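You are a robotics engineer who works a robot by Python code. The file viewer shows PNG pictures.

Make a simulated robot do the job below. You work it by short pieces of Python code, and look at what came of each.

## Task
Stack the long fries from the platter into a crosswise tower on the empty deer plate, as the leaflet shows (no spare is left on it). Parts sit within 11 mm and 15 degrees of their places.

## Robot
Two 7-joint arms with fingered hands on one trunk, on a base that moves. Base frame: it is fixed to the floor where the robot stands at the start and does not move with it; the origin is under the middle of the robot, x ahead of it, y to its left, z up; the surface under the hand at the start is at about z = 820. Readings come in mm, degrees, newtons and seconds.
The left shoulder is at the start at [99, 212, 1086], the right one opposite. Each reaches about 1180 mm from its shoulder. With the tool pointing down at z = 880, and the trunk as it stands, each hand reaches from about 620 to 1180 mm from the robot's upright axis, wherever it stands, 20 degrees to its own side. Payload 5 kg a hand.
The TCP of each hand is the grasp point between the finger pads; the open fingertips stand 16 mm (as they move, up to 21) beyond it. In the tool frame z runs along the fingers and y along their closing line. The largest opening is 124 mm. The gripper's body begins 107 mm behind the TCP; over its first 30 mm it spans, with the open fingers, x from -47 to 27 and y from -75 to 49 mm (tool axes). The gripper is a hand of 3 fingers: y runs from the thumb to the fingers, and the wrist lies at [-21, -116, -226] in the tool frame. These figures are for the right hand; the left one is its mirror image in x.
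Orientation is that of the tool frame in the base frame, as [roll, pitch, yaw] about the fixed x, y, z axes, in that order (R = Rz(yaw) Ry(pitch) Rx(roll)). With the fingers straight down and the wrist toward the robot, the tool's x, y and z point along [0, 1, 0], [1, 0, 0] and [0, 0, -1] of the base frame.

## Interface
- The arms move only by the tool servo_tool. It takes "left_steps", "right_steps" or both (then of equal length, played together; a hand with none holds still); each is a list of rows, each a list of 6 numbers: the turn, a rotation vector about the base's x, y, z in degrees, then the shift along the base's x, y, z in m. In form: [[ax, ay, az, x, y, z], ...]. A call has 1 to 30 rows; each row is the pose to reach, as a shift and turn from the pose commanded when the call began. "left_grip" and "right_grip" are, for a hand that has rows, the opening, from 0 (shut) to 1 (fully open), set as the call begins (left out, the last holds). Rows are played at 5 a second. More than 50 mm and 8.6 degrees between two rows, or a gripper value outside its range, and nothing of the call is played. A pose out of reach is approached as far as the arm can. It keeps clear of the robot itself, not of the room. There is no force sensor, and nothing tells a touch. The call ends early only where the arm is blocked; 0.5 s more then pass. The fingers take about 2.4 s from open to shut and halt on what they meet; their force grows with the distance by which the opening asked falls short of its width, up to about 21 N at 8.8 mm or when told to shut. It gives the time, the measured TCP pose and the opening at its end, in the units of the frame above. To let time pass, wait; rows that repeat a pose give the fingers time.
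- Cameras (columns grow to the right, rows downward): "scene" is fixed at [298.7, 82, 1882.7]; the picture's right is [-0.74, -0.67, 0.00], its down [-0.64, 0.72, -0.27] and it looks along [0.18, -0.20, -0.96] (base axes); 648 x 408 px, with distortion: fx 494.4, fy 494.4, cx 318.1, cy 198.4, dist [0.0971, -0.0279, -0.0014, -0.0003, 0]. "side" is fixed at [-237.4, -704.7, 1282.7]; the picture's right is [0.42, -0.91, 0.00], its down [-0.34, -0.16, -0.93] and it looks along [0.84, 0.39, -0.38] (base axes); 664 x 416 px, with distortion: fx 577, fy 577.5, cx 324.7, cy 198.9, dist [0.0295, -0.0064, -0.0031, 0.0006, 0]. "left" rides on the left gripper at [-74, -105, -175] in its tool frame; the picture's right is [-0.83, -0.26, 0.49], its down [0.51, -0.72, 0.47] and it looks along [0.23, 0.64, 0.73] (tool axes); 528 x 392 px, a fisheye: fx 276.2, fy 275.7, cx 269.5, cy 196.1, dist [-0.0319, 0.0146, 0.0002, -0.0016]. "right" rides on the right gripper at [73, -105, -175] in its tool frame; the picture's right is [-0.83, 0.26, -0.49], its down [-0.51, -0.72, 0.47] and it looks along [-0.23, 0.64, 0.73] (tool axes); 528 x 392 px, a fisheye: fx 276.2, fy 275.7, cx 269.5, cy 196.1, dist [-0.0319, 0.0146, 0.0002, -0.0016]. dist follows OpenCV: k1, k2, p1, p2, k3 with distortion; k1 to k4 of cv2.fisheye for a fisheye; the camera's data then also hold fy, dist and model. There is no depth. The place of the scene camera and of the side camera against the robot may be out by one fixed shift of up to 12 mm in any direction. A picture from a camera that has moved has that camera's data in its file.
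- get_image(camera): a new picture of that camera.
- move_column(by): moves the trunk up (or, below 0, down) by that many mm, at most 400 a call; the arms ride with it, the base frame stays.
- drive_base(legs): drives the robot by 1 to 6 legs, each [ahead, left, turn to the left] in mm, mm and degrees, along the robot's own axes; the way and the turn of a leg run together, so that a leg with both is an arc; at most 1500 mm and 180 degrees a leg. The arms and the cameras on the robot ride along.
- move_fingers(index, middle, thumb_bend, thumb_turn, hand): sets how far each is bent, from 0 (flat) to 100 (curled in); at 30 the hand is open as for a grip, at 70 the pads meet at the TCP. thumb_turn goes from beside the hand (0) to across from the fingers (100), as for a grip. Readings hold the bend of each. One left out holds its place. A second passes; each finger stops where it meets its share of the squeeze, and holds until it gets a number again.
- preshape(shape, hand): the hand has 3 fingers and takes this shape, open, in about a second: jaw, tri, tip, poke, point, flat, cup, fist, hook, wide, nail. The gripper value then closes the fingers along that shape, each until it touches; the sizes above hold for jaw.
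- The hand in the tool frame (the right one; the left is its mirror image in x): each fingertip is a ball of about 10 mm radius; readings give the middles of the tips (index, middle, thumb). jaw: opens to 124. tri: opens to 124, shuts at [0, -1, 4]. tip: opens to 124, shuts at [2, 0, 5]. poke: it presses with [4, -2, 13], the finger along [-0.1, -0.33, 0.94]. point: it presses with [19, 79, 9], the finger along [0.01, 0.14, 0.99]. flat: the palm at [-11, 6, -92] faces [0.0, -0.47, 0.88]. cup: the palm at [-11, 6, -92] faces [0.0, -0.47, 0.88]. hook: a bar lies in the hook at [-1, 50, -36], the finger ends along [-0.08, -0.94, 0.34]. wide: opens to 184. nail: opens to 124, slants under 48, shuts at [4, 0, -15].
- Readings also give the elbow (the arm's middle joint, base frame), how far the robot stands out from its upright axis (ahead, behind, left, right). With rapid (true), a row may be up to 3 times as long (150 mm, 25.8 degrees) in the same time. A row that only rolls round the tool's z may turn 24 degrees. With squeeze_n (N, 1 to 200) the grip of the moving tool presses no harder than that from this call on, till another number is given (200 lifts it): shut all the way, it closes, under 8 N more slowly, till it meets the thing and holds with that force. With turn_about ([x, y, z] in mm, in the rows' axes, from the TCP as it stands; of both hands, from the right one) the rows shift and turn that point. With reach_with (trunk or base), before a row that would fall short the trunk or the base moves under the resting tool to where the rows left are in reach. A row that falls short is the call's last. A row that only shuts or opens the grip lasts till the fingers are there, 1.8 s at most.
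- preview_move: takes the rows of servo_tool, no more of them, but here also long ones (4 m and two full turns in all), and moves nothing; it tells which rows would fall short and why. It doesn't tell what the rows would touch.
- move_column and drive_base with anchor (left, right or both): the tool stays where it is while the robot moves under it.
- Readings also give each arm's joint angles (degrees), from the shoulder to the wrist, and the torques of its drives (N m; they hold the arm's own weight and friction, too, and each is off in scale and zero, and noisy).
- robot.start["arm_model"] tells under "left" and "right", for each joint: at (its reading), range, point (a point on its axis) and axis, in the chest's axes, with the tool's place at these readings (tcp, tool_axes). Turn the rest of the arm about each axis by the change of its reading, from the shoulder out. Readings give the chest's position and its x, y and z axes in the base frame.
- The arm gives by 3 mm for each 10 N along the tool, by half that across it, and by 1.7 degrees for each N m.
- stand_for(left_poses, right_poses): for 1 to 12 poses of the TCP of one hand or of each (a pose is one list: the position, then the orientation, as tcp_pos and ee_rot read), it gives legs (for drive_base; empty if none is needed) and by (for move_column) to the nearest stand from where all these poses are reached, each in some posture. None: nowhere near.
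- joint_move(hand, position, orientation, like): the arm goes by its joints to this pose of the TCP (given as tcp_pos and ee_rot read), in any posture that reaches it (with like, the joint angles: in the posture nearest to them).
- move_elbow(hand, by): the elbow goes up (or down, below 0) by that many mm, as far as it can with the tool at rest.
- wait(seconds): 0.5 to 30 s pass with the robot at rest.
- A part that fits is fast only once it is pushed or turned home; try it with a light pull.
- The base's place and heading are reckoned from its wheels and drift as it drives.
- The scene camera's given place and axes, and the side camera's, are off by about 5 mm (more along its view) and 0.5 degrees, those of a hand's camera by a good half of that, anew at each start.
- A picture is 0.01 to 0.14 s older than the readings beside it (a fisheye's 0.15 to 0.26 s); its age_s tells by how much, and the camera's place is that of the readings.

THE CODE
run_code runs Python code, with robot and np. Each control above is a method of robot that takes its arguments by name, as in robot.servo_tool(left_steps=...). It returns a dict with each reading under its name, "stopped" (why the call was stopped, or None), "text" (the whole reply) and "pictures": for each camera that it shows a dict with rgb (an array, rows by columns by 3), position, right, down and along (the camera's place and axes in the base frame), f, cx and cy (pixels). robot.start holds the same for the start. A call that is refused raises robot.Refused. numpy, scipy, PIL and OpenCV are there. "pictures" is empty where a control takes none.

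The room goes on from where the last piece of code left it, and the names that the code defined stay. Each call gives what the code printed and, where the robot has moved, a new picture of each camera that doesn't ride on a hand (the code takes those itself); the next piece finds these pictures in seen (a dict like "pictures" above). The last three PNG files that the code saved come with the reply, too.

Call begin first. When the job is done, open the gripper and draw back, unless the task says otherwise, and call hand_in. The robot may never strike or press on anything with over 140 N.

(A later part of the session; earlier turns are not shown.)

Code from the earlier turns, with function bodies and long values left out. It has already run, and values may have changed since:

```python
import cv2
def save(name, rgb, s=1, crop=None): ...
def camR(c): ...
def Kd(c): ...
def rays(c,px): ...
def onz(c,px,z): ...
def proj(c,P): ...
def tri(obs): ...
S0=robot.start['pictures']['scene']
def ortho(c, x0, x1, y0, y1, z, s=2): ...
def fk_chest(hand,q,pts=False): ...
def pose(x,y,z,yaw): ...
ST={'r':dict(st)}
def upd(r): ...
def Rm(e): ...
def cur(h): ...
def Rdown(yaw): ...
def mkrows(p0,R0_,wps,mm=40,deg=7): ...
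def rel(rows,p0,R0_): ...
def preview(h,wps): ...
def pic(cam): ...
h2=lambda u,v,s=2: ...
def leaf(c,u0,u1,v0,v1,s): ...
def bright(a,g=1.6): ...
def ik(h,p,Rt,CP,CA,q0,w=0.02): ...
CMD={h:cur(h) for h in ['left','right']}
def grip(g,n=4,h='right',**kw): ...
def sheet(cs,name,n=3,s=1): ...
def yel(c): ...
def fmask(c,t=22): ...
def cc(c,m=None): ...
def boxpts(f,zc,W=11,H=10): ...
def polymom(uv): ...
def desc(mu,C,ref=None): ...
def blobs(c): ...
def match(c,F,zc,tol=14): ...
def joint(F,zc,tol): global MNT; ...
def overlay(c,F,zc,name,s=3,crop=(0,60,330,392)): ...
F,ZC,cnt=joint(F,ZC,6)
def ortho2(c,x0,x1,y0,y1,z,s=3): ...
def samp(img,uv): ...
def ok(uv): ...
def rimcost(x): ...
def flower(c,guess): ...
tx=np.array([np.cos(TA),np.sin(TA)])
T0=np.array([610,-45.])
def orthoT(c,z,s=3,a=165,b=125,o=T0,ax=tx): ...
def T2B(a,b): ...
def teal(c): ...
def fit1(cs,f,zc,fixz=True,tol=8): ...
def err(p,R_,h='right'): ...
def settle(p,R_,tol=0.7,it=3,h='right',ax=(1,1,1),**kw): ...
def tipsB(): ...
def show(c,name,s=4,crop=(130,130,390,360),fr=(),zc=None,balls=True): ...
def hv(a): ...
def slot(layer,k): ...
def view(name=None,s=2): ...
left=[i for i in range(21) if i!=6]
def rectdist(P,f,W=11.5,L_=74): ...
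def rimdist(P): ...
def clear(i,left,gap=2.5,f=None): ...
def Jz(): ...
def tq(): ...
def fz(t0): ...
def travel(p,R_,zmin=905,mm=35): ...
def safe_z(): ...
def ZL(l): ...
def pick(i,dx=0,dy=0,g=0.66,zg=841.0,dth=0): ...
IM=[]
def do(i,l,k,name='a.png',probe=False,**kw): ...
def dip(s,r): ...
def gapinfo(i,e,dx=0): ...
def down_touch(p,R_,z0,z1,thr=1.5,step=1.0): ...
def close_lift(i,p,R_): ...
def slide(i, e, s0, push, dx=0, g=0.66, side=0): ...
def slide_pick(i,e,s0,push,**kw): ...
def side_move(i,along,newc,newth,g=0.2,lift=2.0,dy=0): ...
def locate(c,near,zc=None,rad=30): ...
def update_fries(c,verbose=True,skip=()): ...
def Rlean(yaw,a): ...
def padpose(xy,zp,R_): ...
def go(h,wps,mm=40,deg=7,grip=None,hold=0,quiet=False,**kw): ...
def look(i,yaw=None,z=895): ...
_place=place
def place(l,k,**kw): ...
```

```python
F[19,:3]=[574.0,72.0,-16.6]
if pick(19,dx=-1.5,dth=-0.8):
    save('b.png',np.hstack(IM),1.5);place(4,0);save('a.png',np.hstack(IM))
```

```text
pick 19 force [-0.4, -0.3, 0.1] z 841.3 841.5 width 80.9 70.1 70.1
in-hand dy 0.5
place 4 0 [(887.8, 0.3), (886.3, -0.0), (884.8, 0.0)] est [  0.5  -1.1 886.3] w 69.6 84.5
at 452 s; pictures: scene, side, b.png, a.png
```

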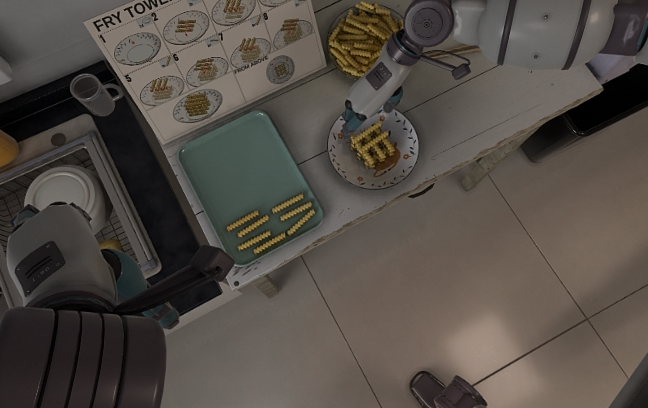

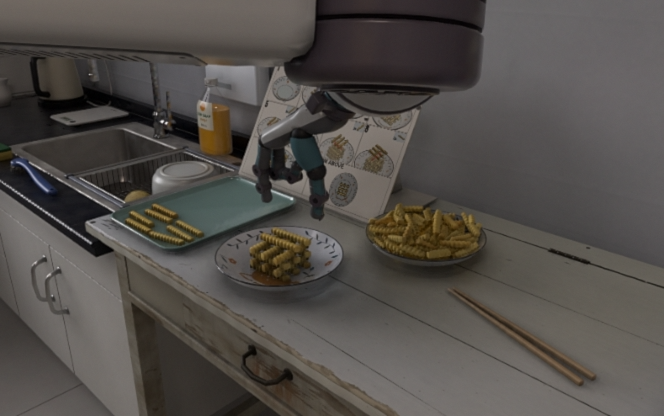

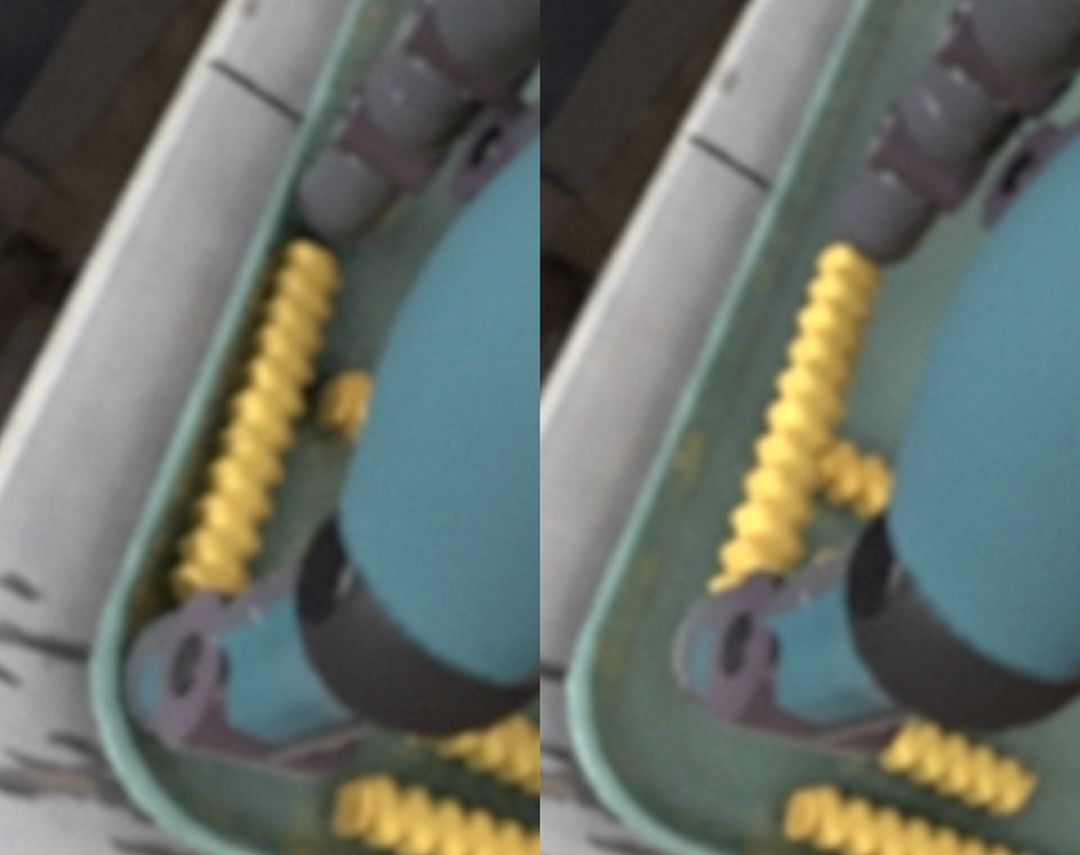

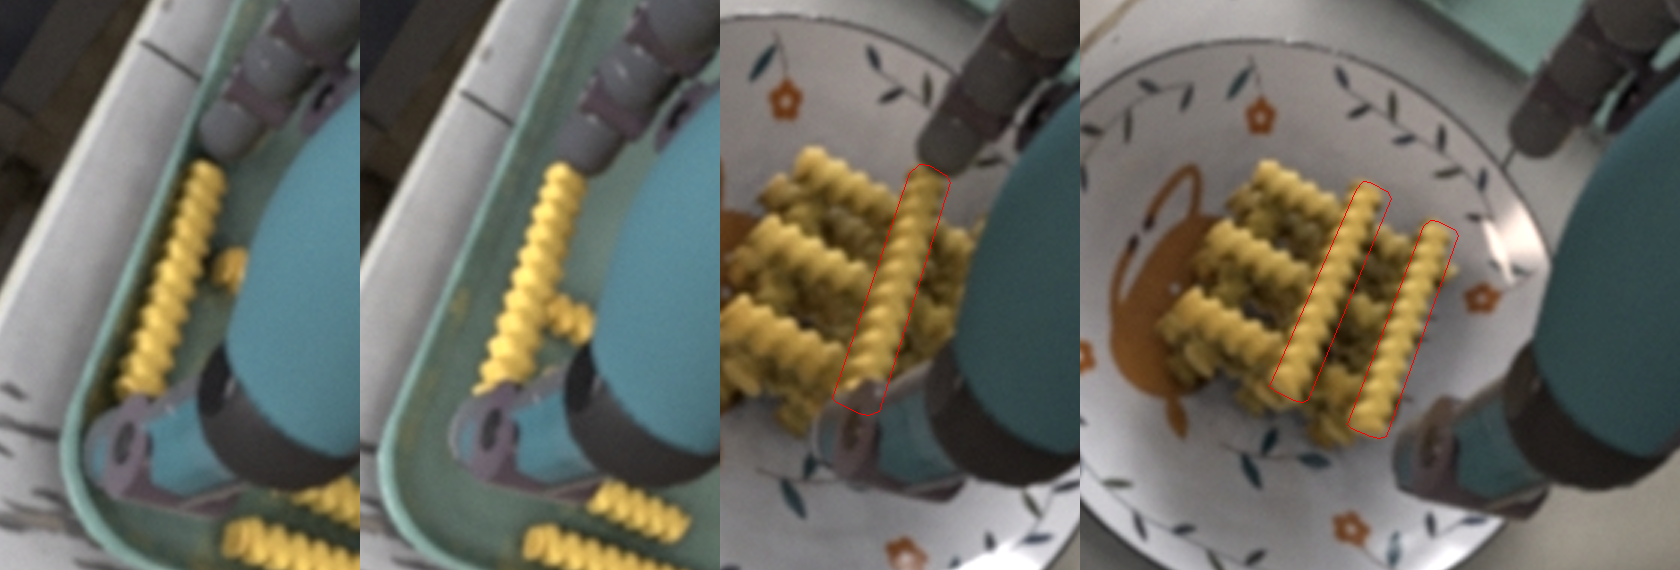

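```python
def shift(a,b,box):
    x0,y0,x1,y1=box;A=cv2.cvtColor(np.asarray(a['rgb']).astype(np.uint8),cv2.COLOR_RGB2GRAY)[y0:y1,x0:x1].astype(np.float32);B=cv2.cvtColor(np.asarray(b['rgb']).astype(np.uint8),cv2.COLOR_RGB2GRAY)[y0:y1,x0:x1].astype(np.float32)
    w=np.eye(2,3,dtype=np.float32);ccv,w=cv2.findTransformECC(A,B,w,cv2.MOTION_TRANSLATION,(3,100,1e-6),None,3)
    m=np.array([(x0+x1)/2,(y0+y1)/2]);return (onz(a,[m+w[:,2]],830)-onz(a,[m],830))[0,:2],round(ccv,2)
for nm,b in {'fries':(235,195,318,255),'tray far':(176,135,192,175),'plate':(328,150,350,190),'leaflet':(130,60,230,130)}.items(): print(nm,shift(S0,seen['scene'],b))
print(clear(7,left),clear(9,left))
if do(7,4,-1,dy=-1.0): print(do(9,5,0,name='b.png',dy=-0.5))
```

```text
fries (array([-0. ,  0.1]), 0.93)
tray far (array([0.8, 2.6]), 0.37)
plate (array([-1.4, -0.8]), 0.89)
leaflet (array([ 0., -0.]), 1.0)
[np.float64(21.7), 8, np.float64(0.8), np.float64(4.8), 8, np.float64(77.9)] [np.float64(21.9), 8, np.float64(2.7), np.float64(3.5), 10, np.float64(24.1)]
seen [7, 8, 9, 10, 16, 17, 18] median shift [-1.3 -0.7  0. ]
pick 7 force [-0.3, 0.4, -0.2] z 842.1 842.6 width 82.0 70.6 70.3
in-hand dy 0.6
place 4 -1 [(887.8, -0.4), (886.3, -0.3), (884.8, 0.2)] est [  0.8  -0.4 884.9] w 70.4 84.6
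seen [9, 10] median shift [0. 0. 0.]
pick 9 force [0.6, 0.1, -0.0] z 842.4 842.9 width 82.1 70.4 70.6
in-hand dy 0.0
place 5 0 [(898.0, -0.0), (896.5, 0.3), (895.0, 0.5)] est [  0.6  -0.2 895.5] w 70.5 84.9
True
at 491 s; pictures: scene, side, a.png, b.png
```

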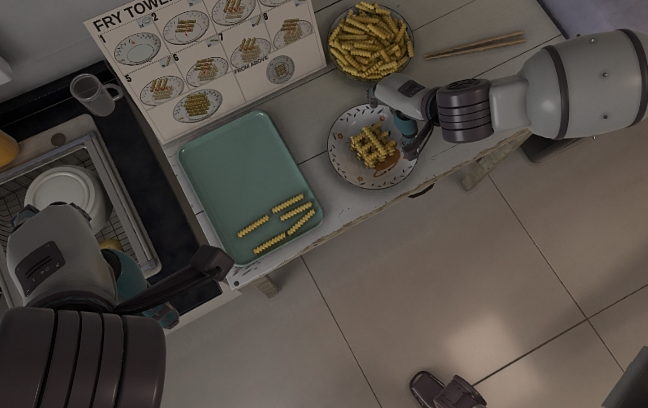

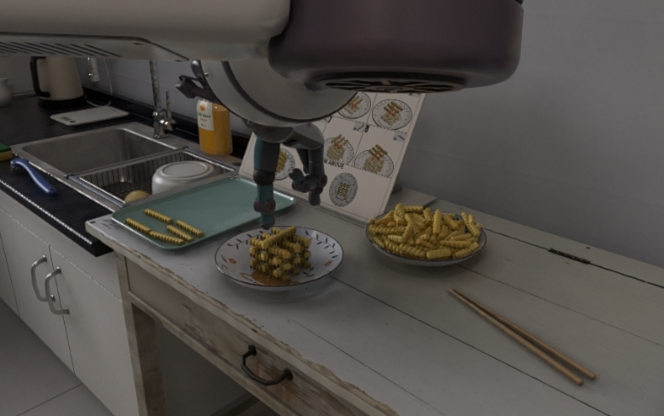

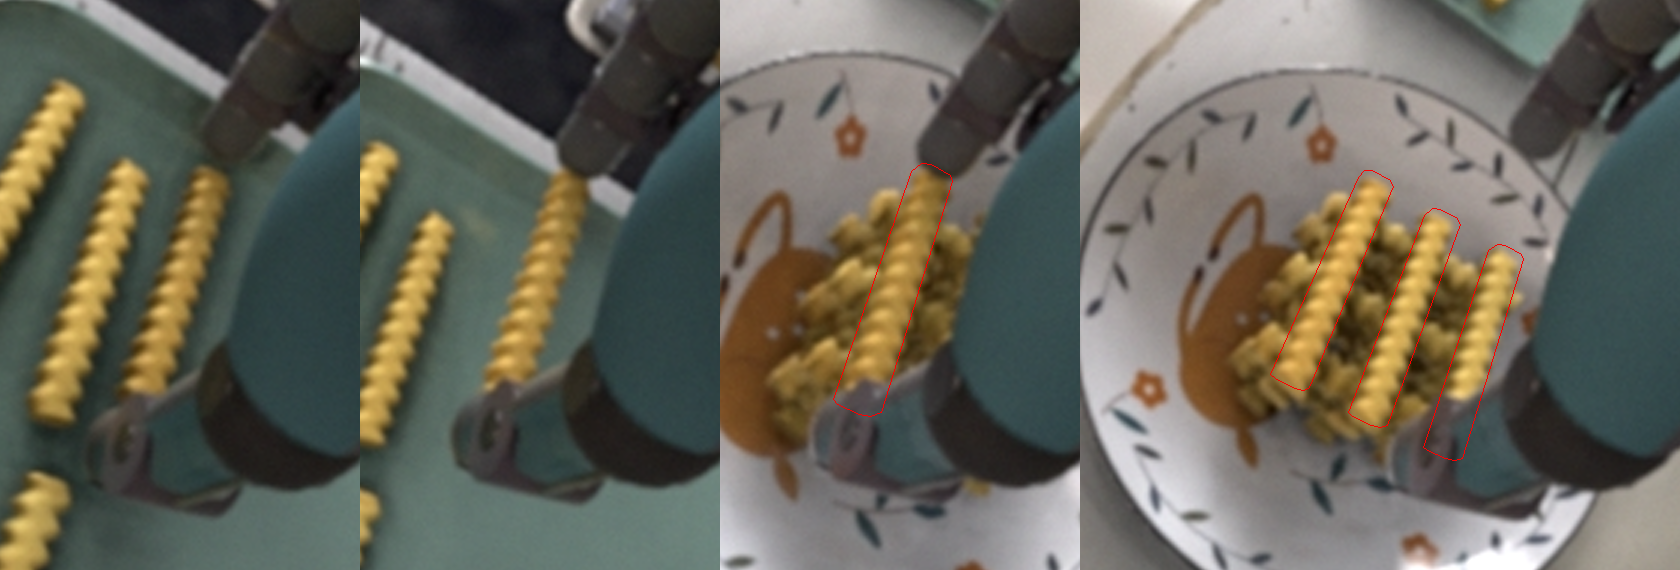

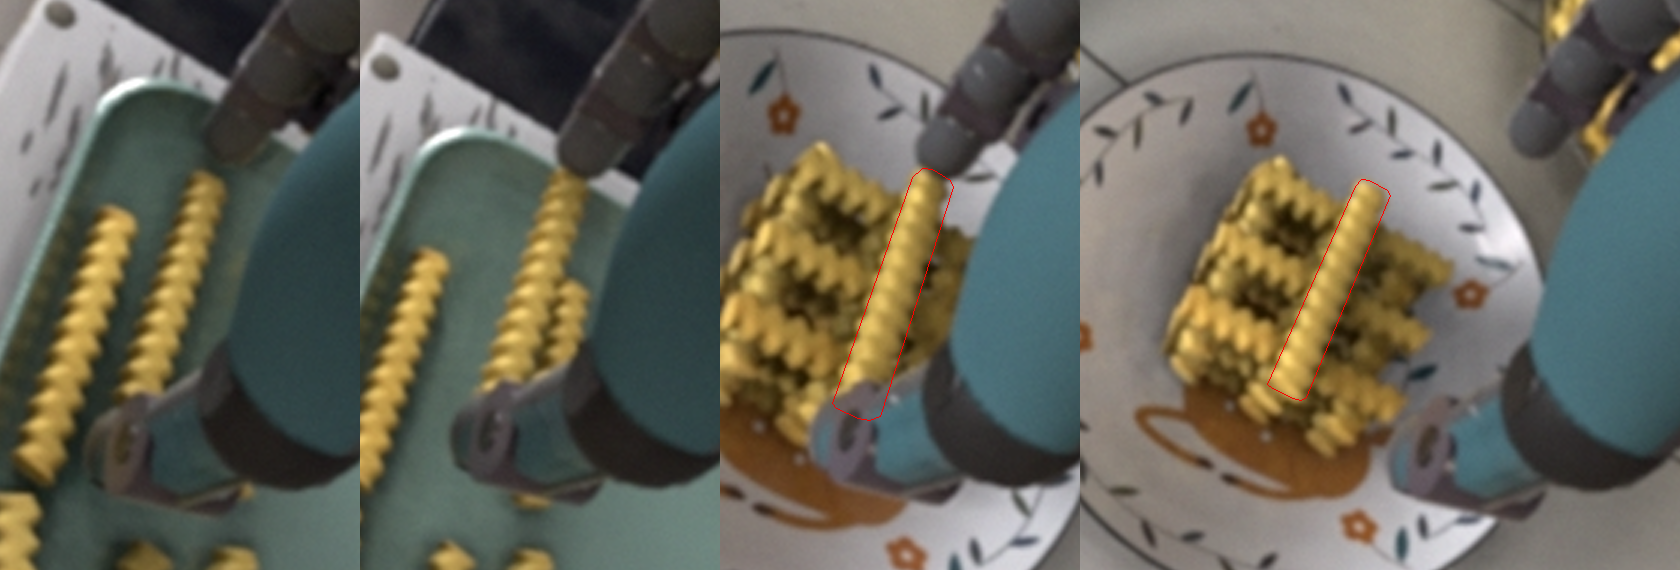

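```python
c=look(8);print(gapinfo(8,-1,1.0))
if slide_pick(8,-1,7.5,9,dx=1.0):
    place(5,1);save('a.png',np.hstack(IM))
    c=look(16);print(gapinfo(16,-1));show(c,'b.png',4,(40,140,330,392),fr=[F[j] for j in left],balls=False)
```

```text
seen [8, 10, 16, 17, 18] median shift [-1. -1. -0.]
[(3.0, 0.5, 10.0, 66.6), (4.0, 0.8, 10.0, 66.7), (5.0, 1.3, 10.0, 66.8), (6.0, 2.0, 7.0, 66.9), (7.0, 2.9, 4.8, 66.9), (8.0, 4.0, 3.4, 67.0), (9.0, 5.6, 2.4, 67.1), (10.0, 10.0, 1.7, 67.2), (11.0, 10.0, 1.1, 67.3), (12.0, 10.0, 0.6, 67.4)]
w 82.2 [(851.0, 0.2), (850.0, 0.1), (849.0, -0.2), (848.0, -0.3), (847.0, -0.2), (846.0, 0.7), (845.0, 1.1), (844.0, -0.6), (843.0, 0.1), (842.0, -0.1), (841.0, -0.0)]
pick 8 z 841.6 841.9 width 82.4 70.6 70.6
in-hand dy 0.6
place 5 1 [(898.0, 0.5), (896.5, 0.5), (895.0, 0.6)] est [ -0.   -1.  895.7] w 70.1 85.1
seen [16, 17] median shift [0. 0. 0.]
  moved 16 [-0.1 -1.7 -0.9] 
[(3.0, 0.5, 10.0, 14.8), (4.0, 0.8, 10.0, 13.8), (5.0, 1.3, 10.0, 12.8), (6.0, 2.0, 10.0, 11.8), (7.0, 2.9, 10.0, 10.8), (8.0, 4.0, 10.0, 9.8), (9.0, 5.6, 10.0, 8.8), (10.0, 10.0, 10.0, 7.8), (11.0, 10.0, 10.0, 6.8), (12.0, 10.0, 10.0, 5.8)]
at 522 s; pictures: scene, side, a.png, b.png
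```

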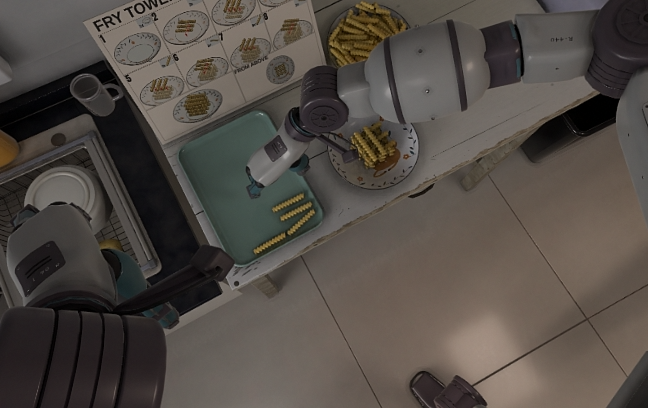

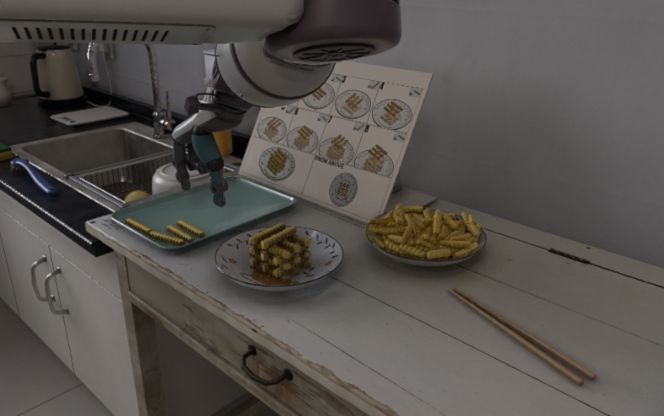

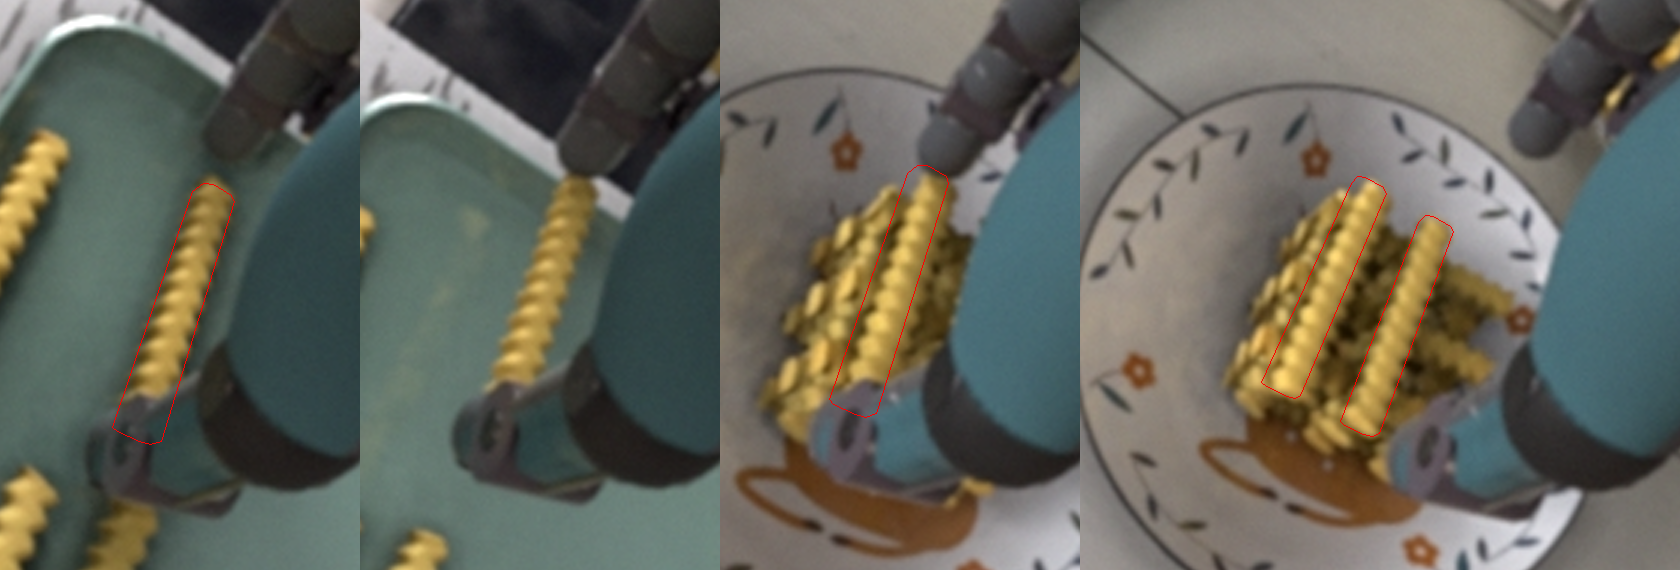

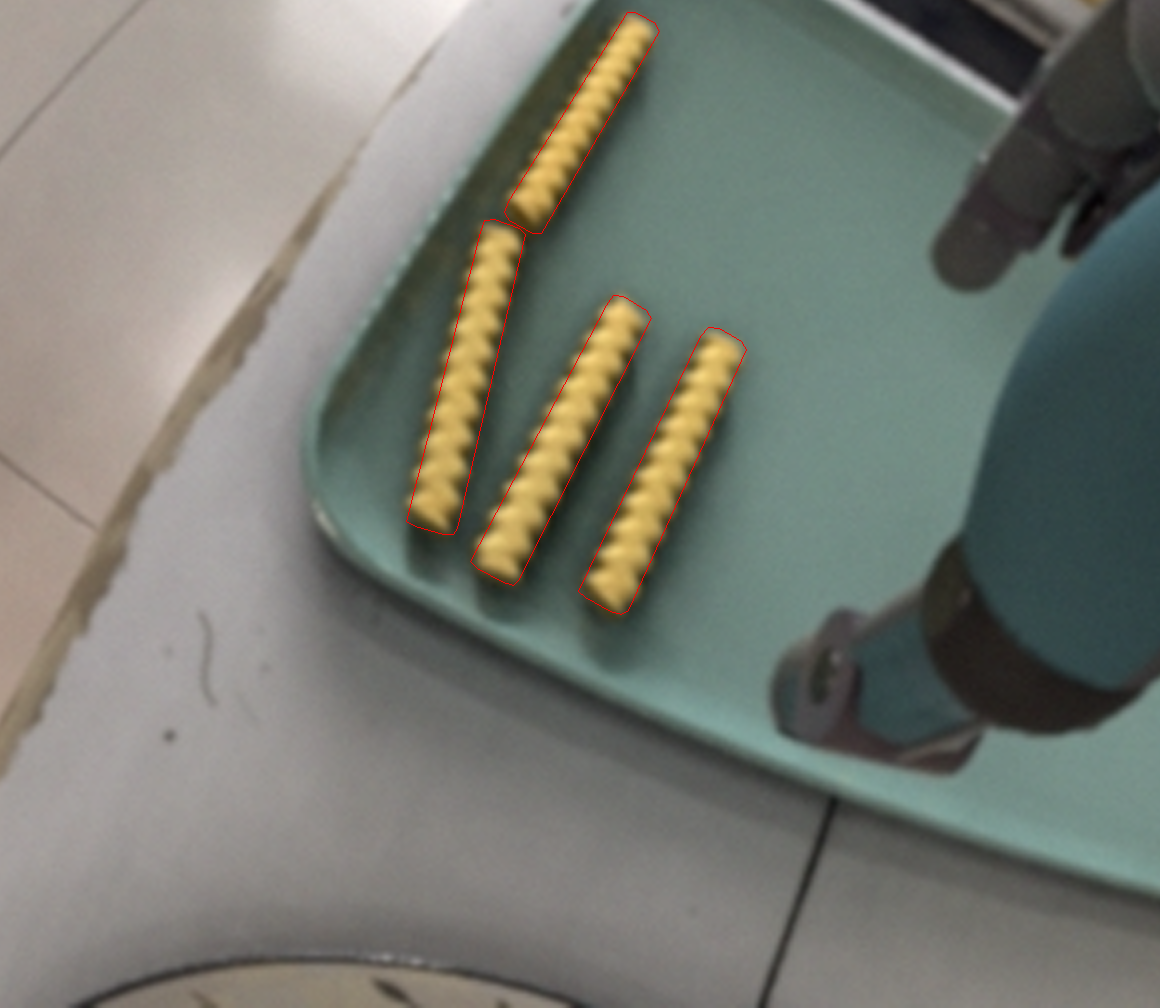

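```python
if slide_pick(16,-1,7.5,14):
    place(5,-1);save('a.png',np.hstack(IM))
    c=look(17);print(gapinfo(17,-1),gapinfo(18,-1));show(c,'b.png',4,(40,140,330,392),fr=[F[j] for j in left],balls=False)
```

```text
w 82.3 [(851.0, -0.0), (850.0, -0.2), (849.0, 0.2), (848.0, 0.2), (847.0, 0.3), (846.0, 0.4), (845.0, 0.5), (844.0, 1.2), (843.0, 1.5), (842.0, 1.8)]
[(841.9, -0.4), (841.0, -0.3)]
pick 16 z 842.0 842.2 width 83.6 71.1 71.0
in-hand dy -0.5
place 5 -1 [(898.0, -0.1), (896.5, -0.5), (895.0, 0.3)] est [  0.6   0.9 895. ] w 70.5 86.3
seen [17] median shift [0. 0. 0.]
  moved 17 [-1.5  0.9  0.1] 
[(3.0, 0.5, 10.0, 9.5), (4.0, 0.8, 10.0, 8.5), (5.0, 1.3, 10.0, 7.5), (6.0, 2.0, 10.0, 6.5), (7.0, 2.9, 10.0, 5.5), (8.0, 4.0, 10.0, 4.5), (9.0, 5.6, 10.0, 3.5), (10.0, 10.0, 10.0, 2.5), (11.0, 10.0, 10.0, 1.5), (12.0, 10.0, 10.0, 0.5)] [(3.0, 0.5, 5.1, 12.0), (4.0, 0.8, 4.9, 11.0), (5.0, 1.3, 4.9, 10.1), (6.0, 2.0, 5.1, 9.1), (7.0, 2.9, 5.5, 8.1), (8.0, 4.0, 6.2, 7.2), (9.0, 5.6, 7.4, 6.2), (10.0, 10.0, 10.0, 5.2), (11.0, 10.0, 10.0, 4.3), (12.0, 10.0, 10.0, 3.3)]
at 550 s; pictures: scene, side, a.png, b.png
```

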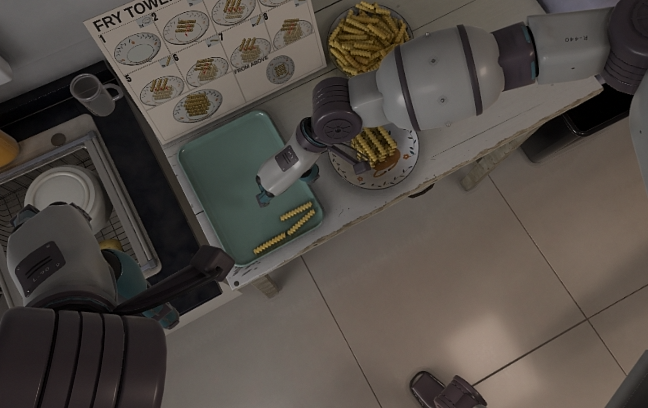

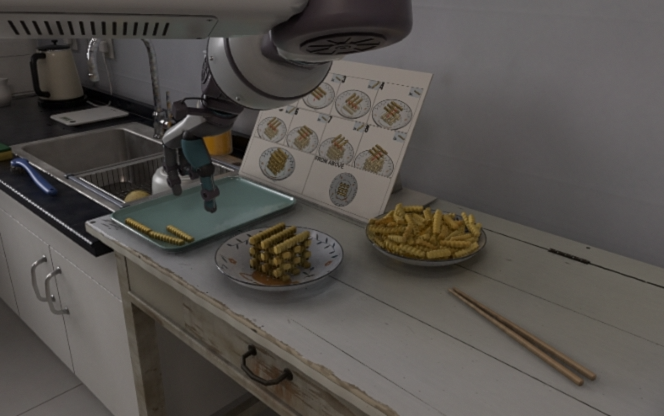

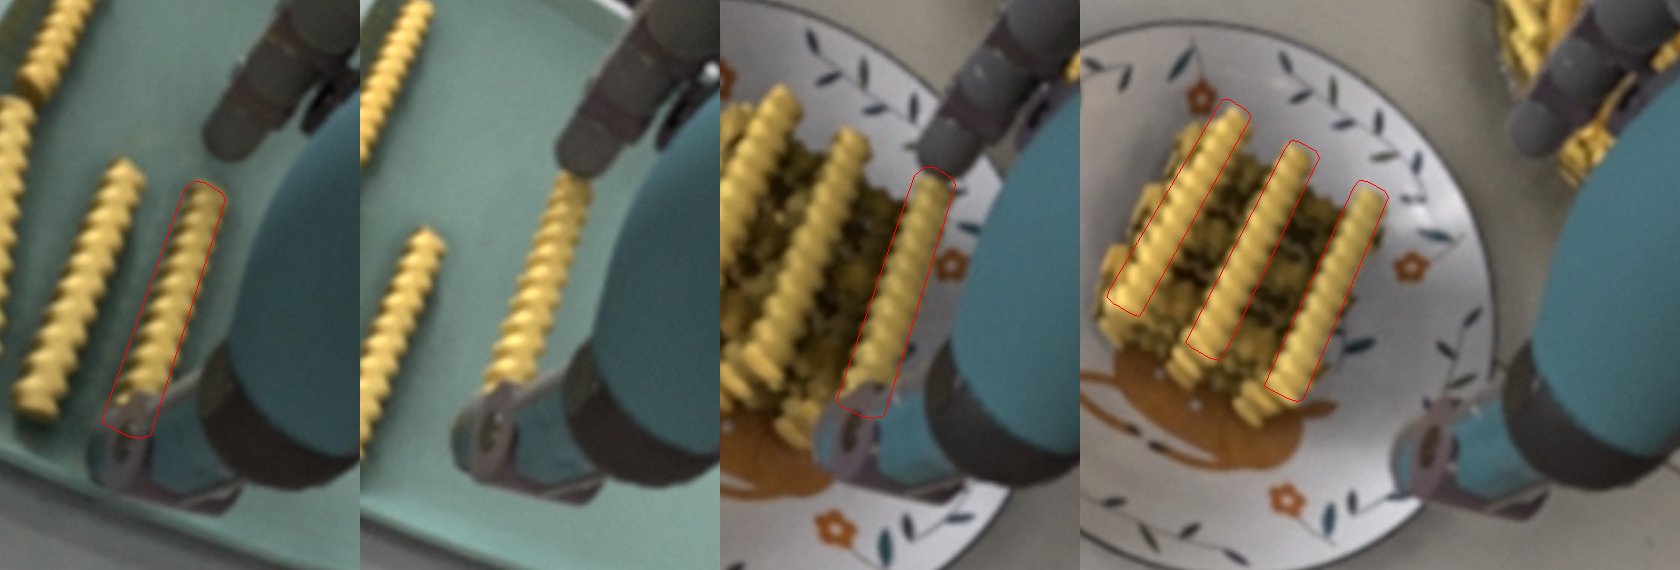

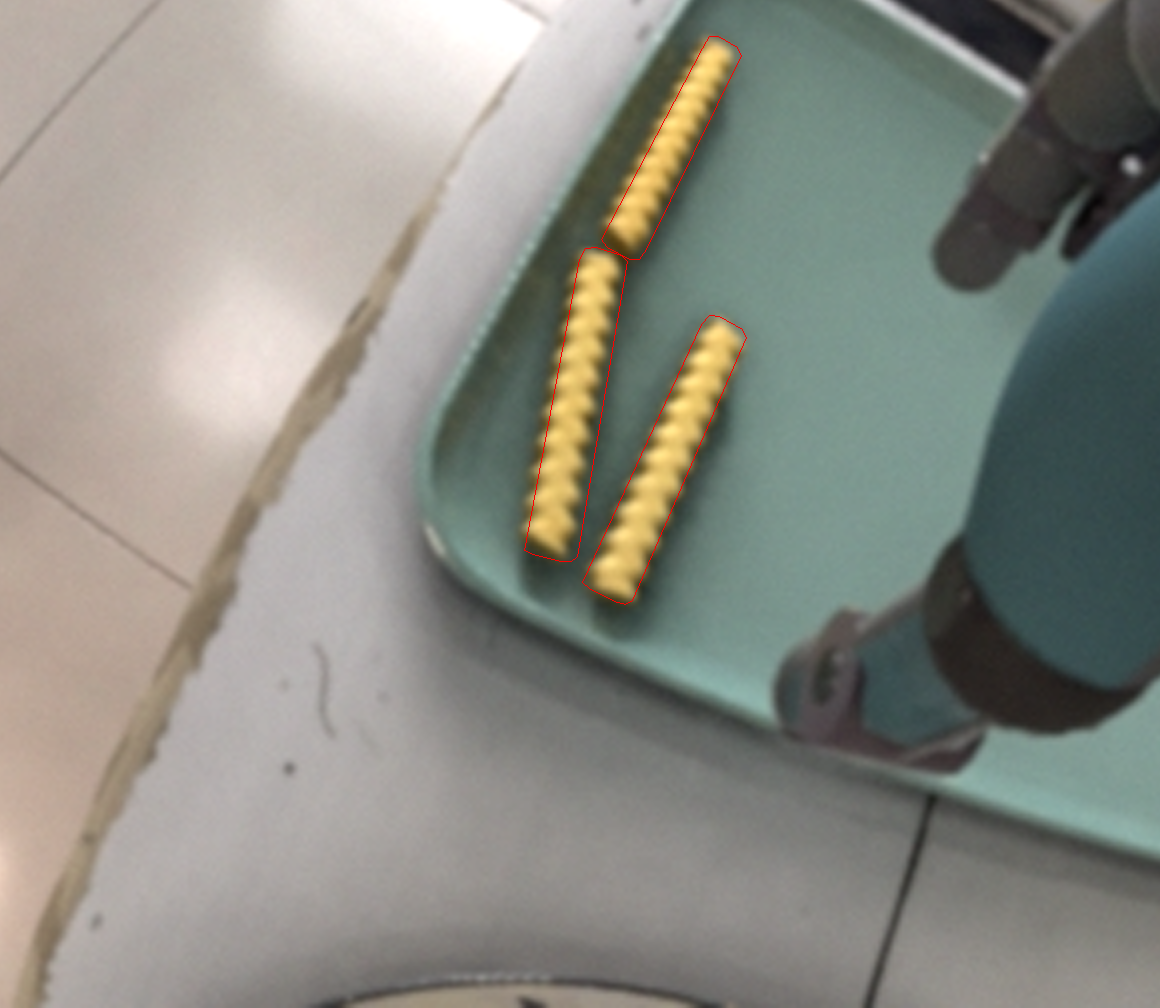

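```python
F[17,:2]=[497.8,-71.4]
p2,zz,R_=slide(17,-1,6.5,20);print(zz)
go('right',[(np.r_[p2-hv(F[17,2])*2,zz],R_),(np.r_[p2-hv(F[17,2])*2,862],R_,5)],quiet=True)
f0=F[17].copy();c=look(17);print(locate(c,f0[:2],rad=22),f0)
IM.append(show(c,None,3,(100,160,330,350),fr=[F[j] for j in left],balls=False));save('a.png',np.hstack(IM))
```

```text
w 82.3 [(851.0, -0.1), (850.0, 0.1), (849.0, 0.4), (848.0, 1.6)]
849.3
seen [] median shift [0. 0. 0.]
fry 17 not matched
[500.2 -66.5  69.8  75. ] [504.6 -52.6  70.   75.1]
at 560 s; pictures: scene, side, a.png
```

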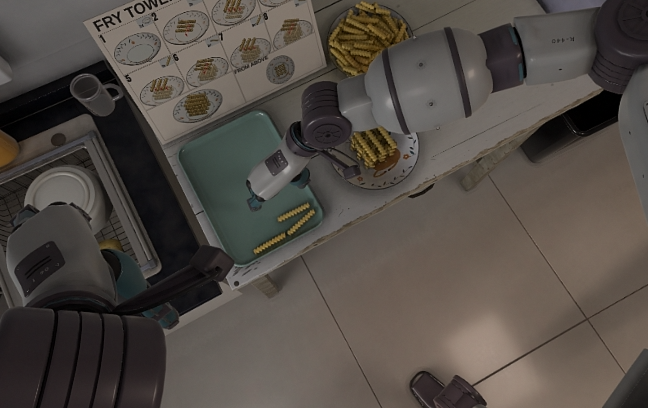

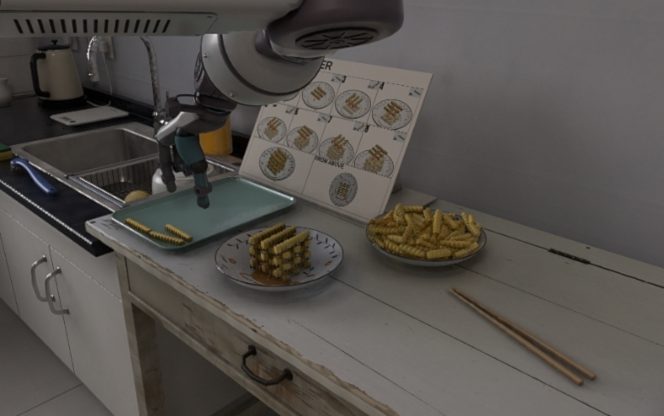

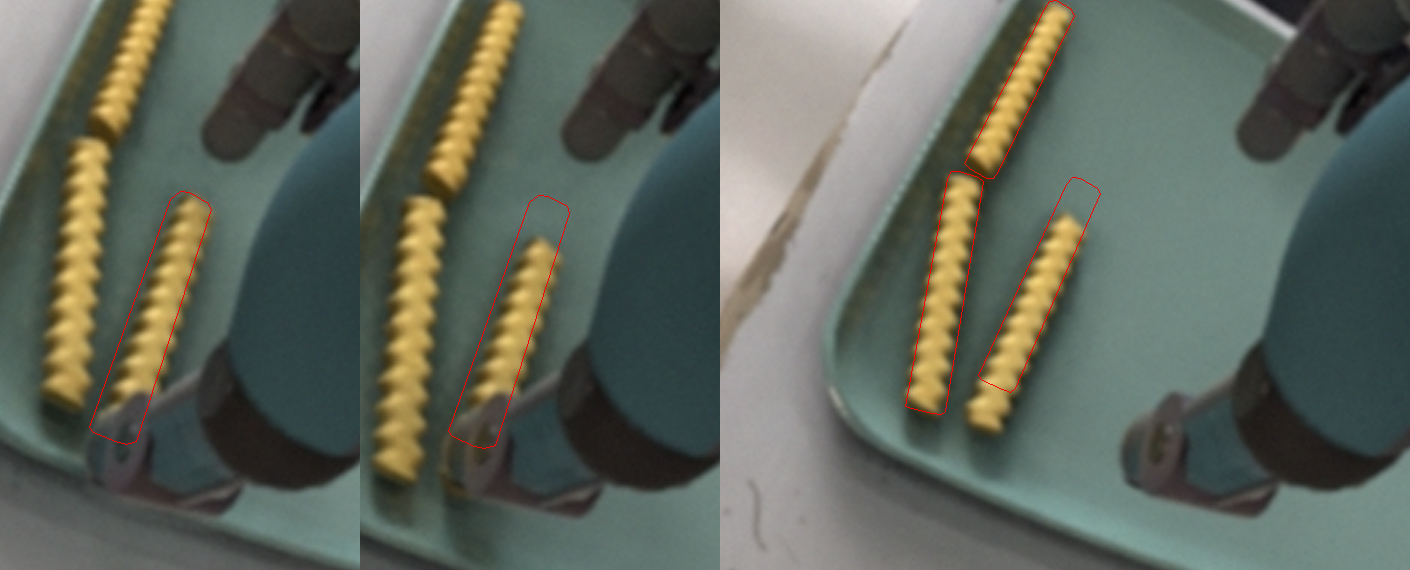

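```python
F[17]=[500.2,-66.5,69.8,75];print(gapinfo(17,-1))
if slide_pick(17,-1,8,14):
    place(6,0);save('a.png',np.hstack(IM))
    c=look(18);print(gapinfo(18,-1),gapinfo(10,-1));show(c,'b.png',4,(40,110,330,392),fr=[F[j] for j in left],balls=False)
```

```text
[(3.0, 0.5, 10.0, 14.6), (4.0, 0.8, 10.0, 13.6), (5.0, 1.3, 10.0, 12.6), (6.0, 2.0, 10.0, 11.6), (7.0, 2.9, 10.0, 10.6), (8.0, 4.0, 10.0, 9.6), (9.0, 5.6, 10.0, 8.6), (10.0, 10.0, 10.0, 7.6), (11.0, 10.0, 10.0, 6.6), (12.0, 10.0, 10.0, 5.6)]
w 82.7 [(851.0, -0.2), (850.0, -0.3), (849.0, 0.6), (848.0, -0.3), (847.0, -0.3), (846.0, -0.2), (845.0, 0.8), (844.0, 2.0)]
[(843.5, -0.1), (842.3, -0.1), (841.0, -0.2)]
pick 17 z 840.7 840.9 width 83.1 71.6 71.6
in-hand dy 0.7
place 6 0 [(908.2, -0.4), (906.7, -0.2), (905.2, 0.2)] est [  1.6   0.1 906.6] w 71.6 85.9
seen [] median shift [0. 0. 0.]
fry 18 not matched
[(3.0, 0.5, 10.0, 12.0), (4.0, 0.8, 10.0, 11.0), (5.0, 1.3, 10.0, 10.1), (6.0, 2.0, 10.0, 9.1), (7.0, 2.9, 10.0, 8.1), (8.0, 4.0, 10.0, 7.2), (9.0, 5.6, 10.0, 6.2), (10.0, 10.0, 10.0, 5.2), (11.0, 10.0, 10.0, 4.3), (12.0, 10.0, 10.0, 3.3)] [(3.0, 0.5, 1.3, 15.3), (4.0, 0.8, 0.8, 15.4), (5.0, 1.3, 0.4, 15.4), (6.0, 2.0, 0.2, 15.4), (7.0, 2.9, 0.0, 15.5), (8.0, 4.0, 0.0, 15.5), (9.0, 5.6, 0.0, 15.5), (10.0, 10.0, 0.0, 15.6), (11.0, 10.0, 0.0, 15.6), (12.0, 10.0, 0.0, 15.6)]
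at 586 s; pictures: scene, side, a.png, b.png
```

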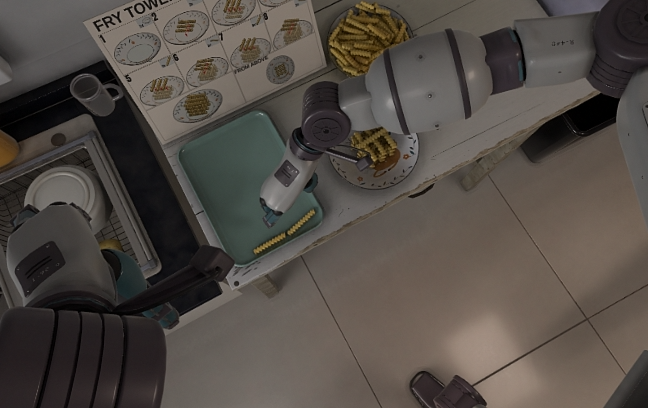

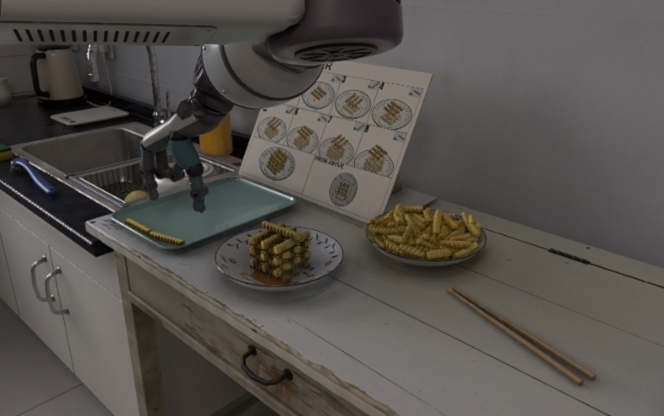

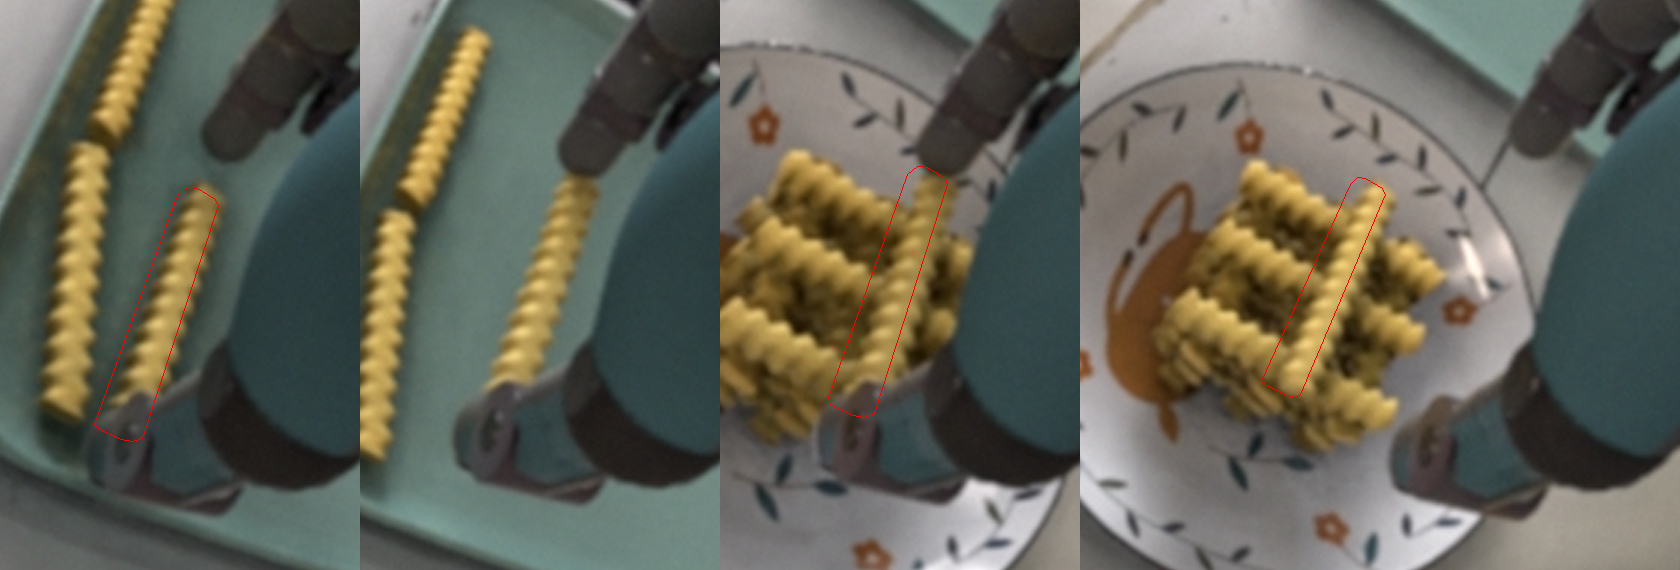

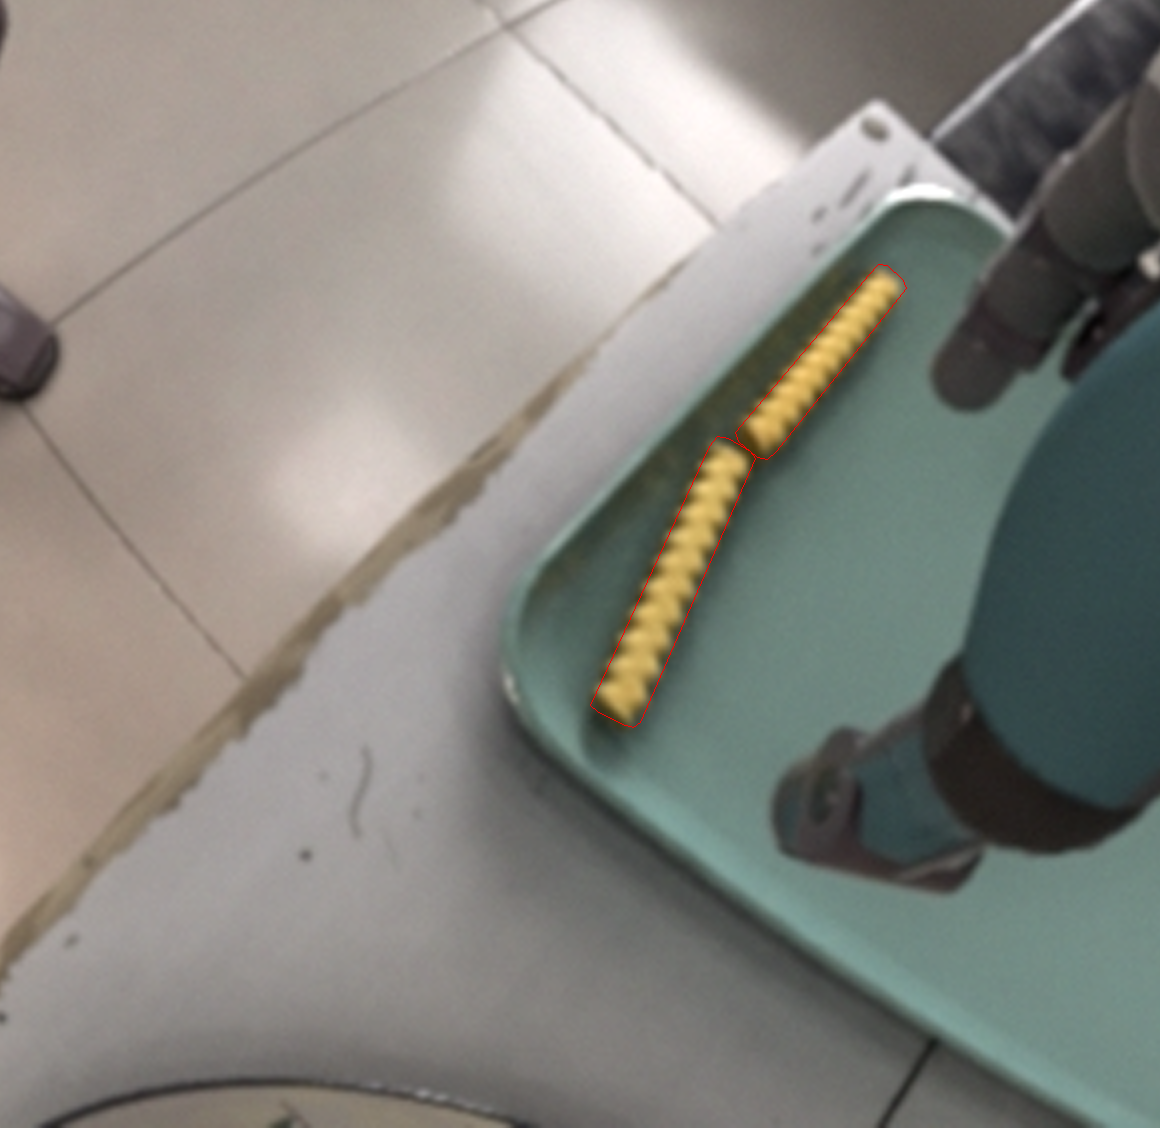

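```python
f=F[18].copy();u=hv(f[2]);n=hv(f[2]-90);R_=Rdown(f[2])
B=f[:2]+u*1.5-n*(5.75+7.5);print('rim',rimdist(B))
w=grip(0.66,4,squeeze_n=4)['right_gripper_width'];p=B+n*(w/2+10.3)
print(preview('right',[(np.r_[p,895],R_),(np.r_[p,843],R_)])['text'].split('\n')[0])
travel(np.r_[p,885],R_,895);go('right',[(np.r_[p,860],R_,10)],hold=1,quiet=True)
z,fs=down_touch(p,R_,852,846);print(fs)
zz=846.3 if z is None else z+1.0
IM[:]=[show(view(),None,3,(150,200,350,380),fr=[f,F[10]],balls=False)]
go('right',[(np.r_[p,zz],R_),(np.r_[p+n*4,zz],R_,2),(np.r_[p+n*10,min(zz,846.5)],R_,2),(np.r_[p+n*24,min(zz,846.5)],R_,2.5)],hold=1,quiet=True)
IM.append(show(view(),None,3,(150,200,350,380),fr=[f,F[10]],balls=False))
go('right',[(np.r_[p+n*22,min(zz,846.5)],R_),(np.r_[p+n*22,862],R_,5)],quiet=True)
F[18,:2]+=n*22;f0=F[18].copy();c=look(18);print(locate(c,f0[:2],rad=25),f0)
IM.append(show(c,None,3,(100,150,330,330),fr=[F[j] for j in left],balls=False));save('a.png',np.hstack(IM))
```

```text
rim 8.901156191577542
every row is in reach
[(851.0, -0.0), (850.0, -0.1), (849.0, -0.0), (848.0, -0.0), (847.0, -0.1), (846.0, 0.6)]
seen [10, 18] median shift [0. 0. 0.]
  moved 10 [-2.2 -0.7  0. ] (far, kept)
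  moved 18 [-2.2 -0.9 -1.5] 
[493.1 -64.4  84.2  75. ] [495.4 -63.1  85.6  76. ]
at 604 s; pictures: scene, side, a.png
```

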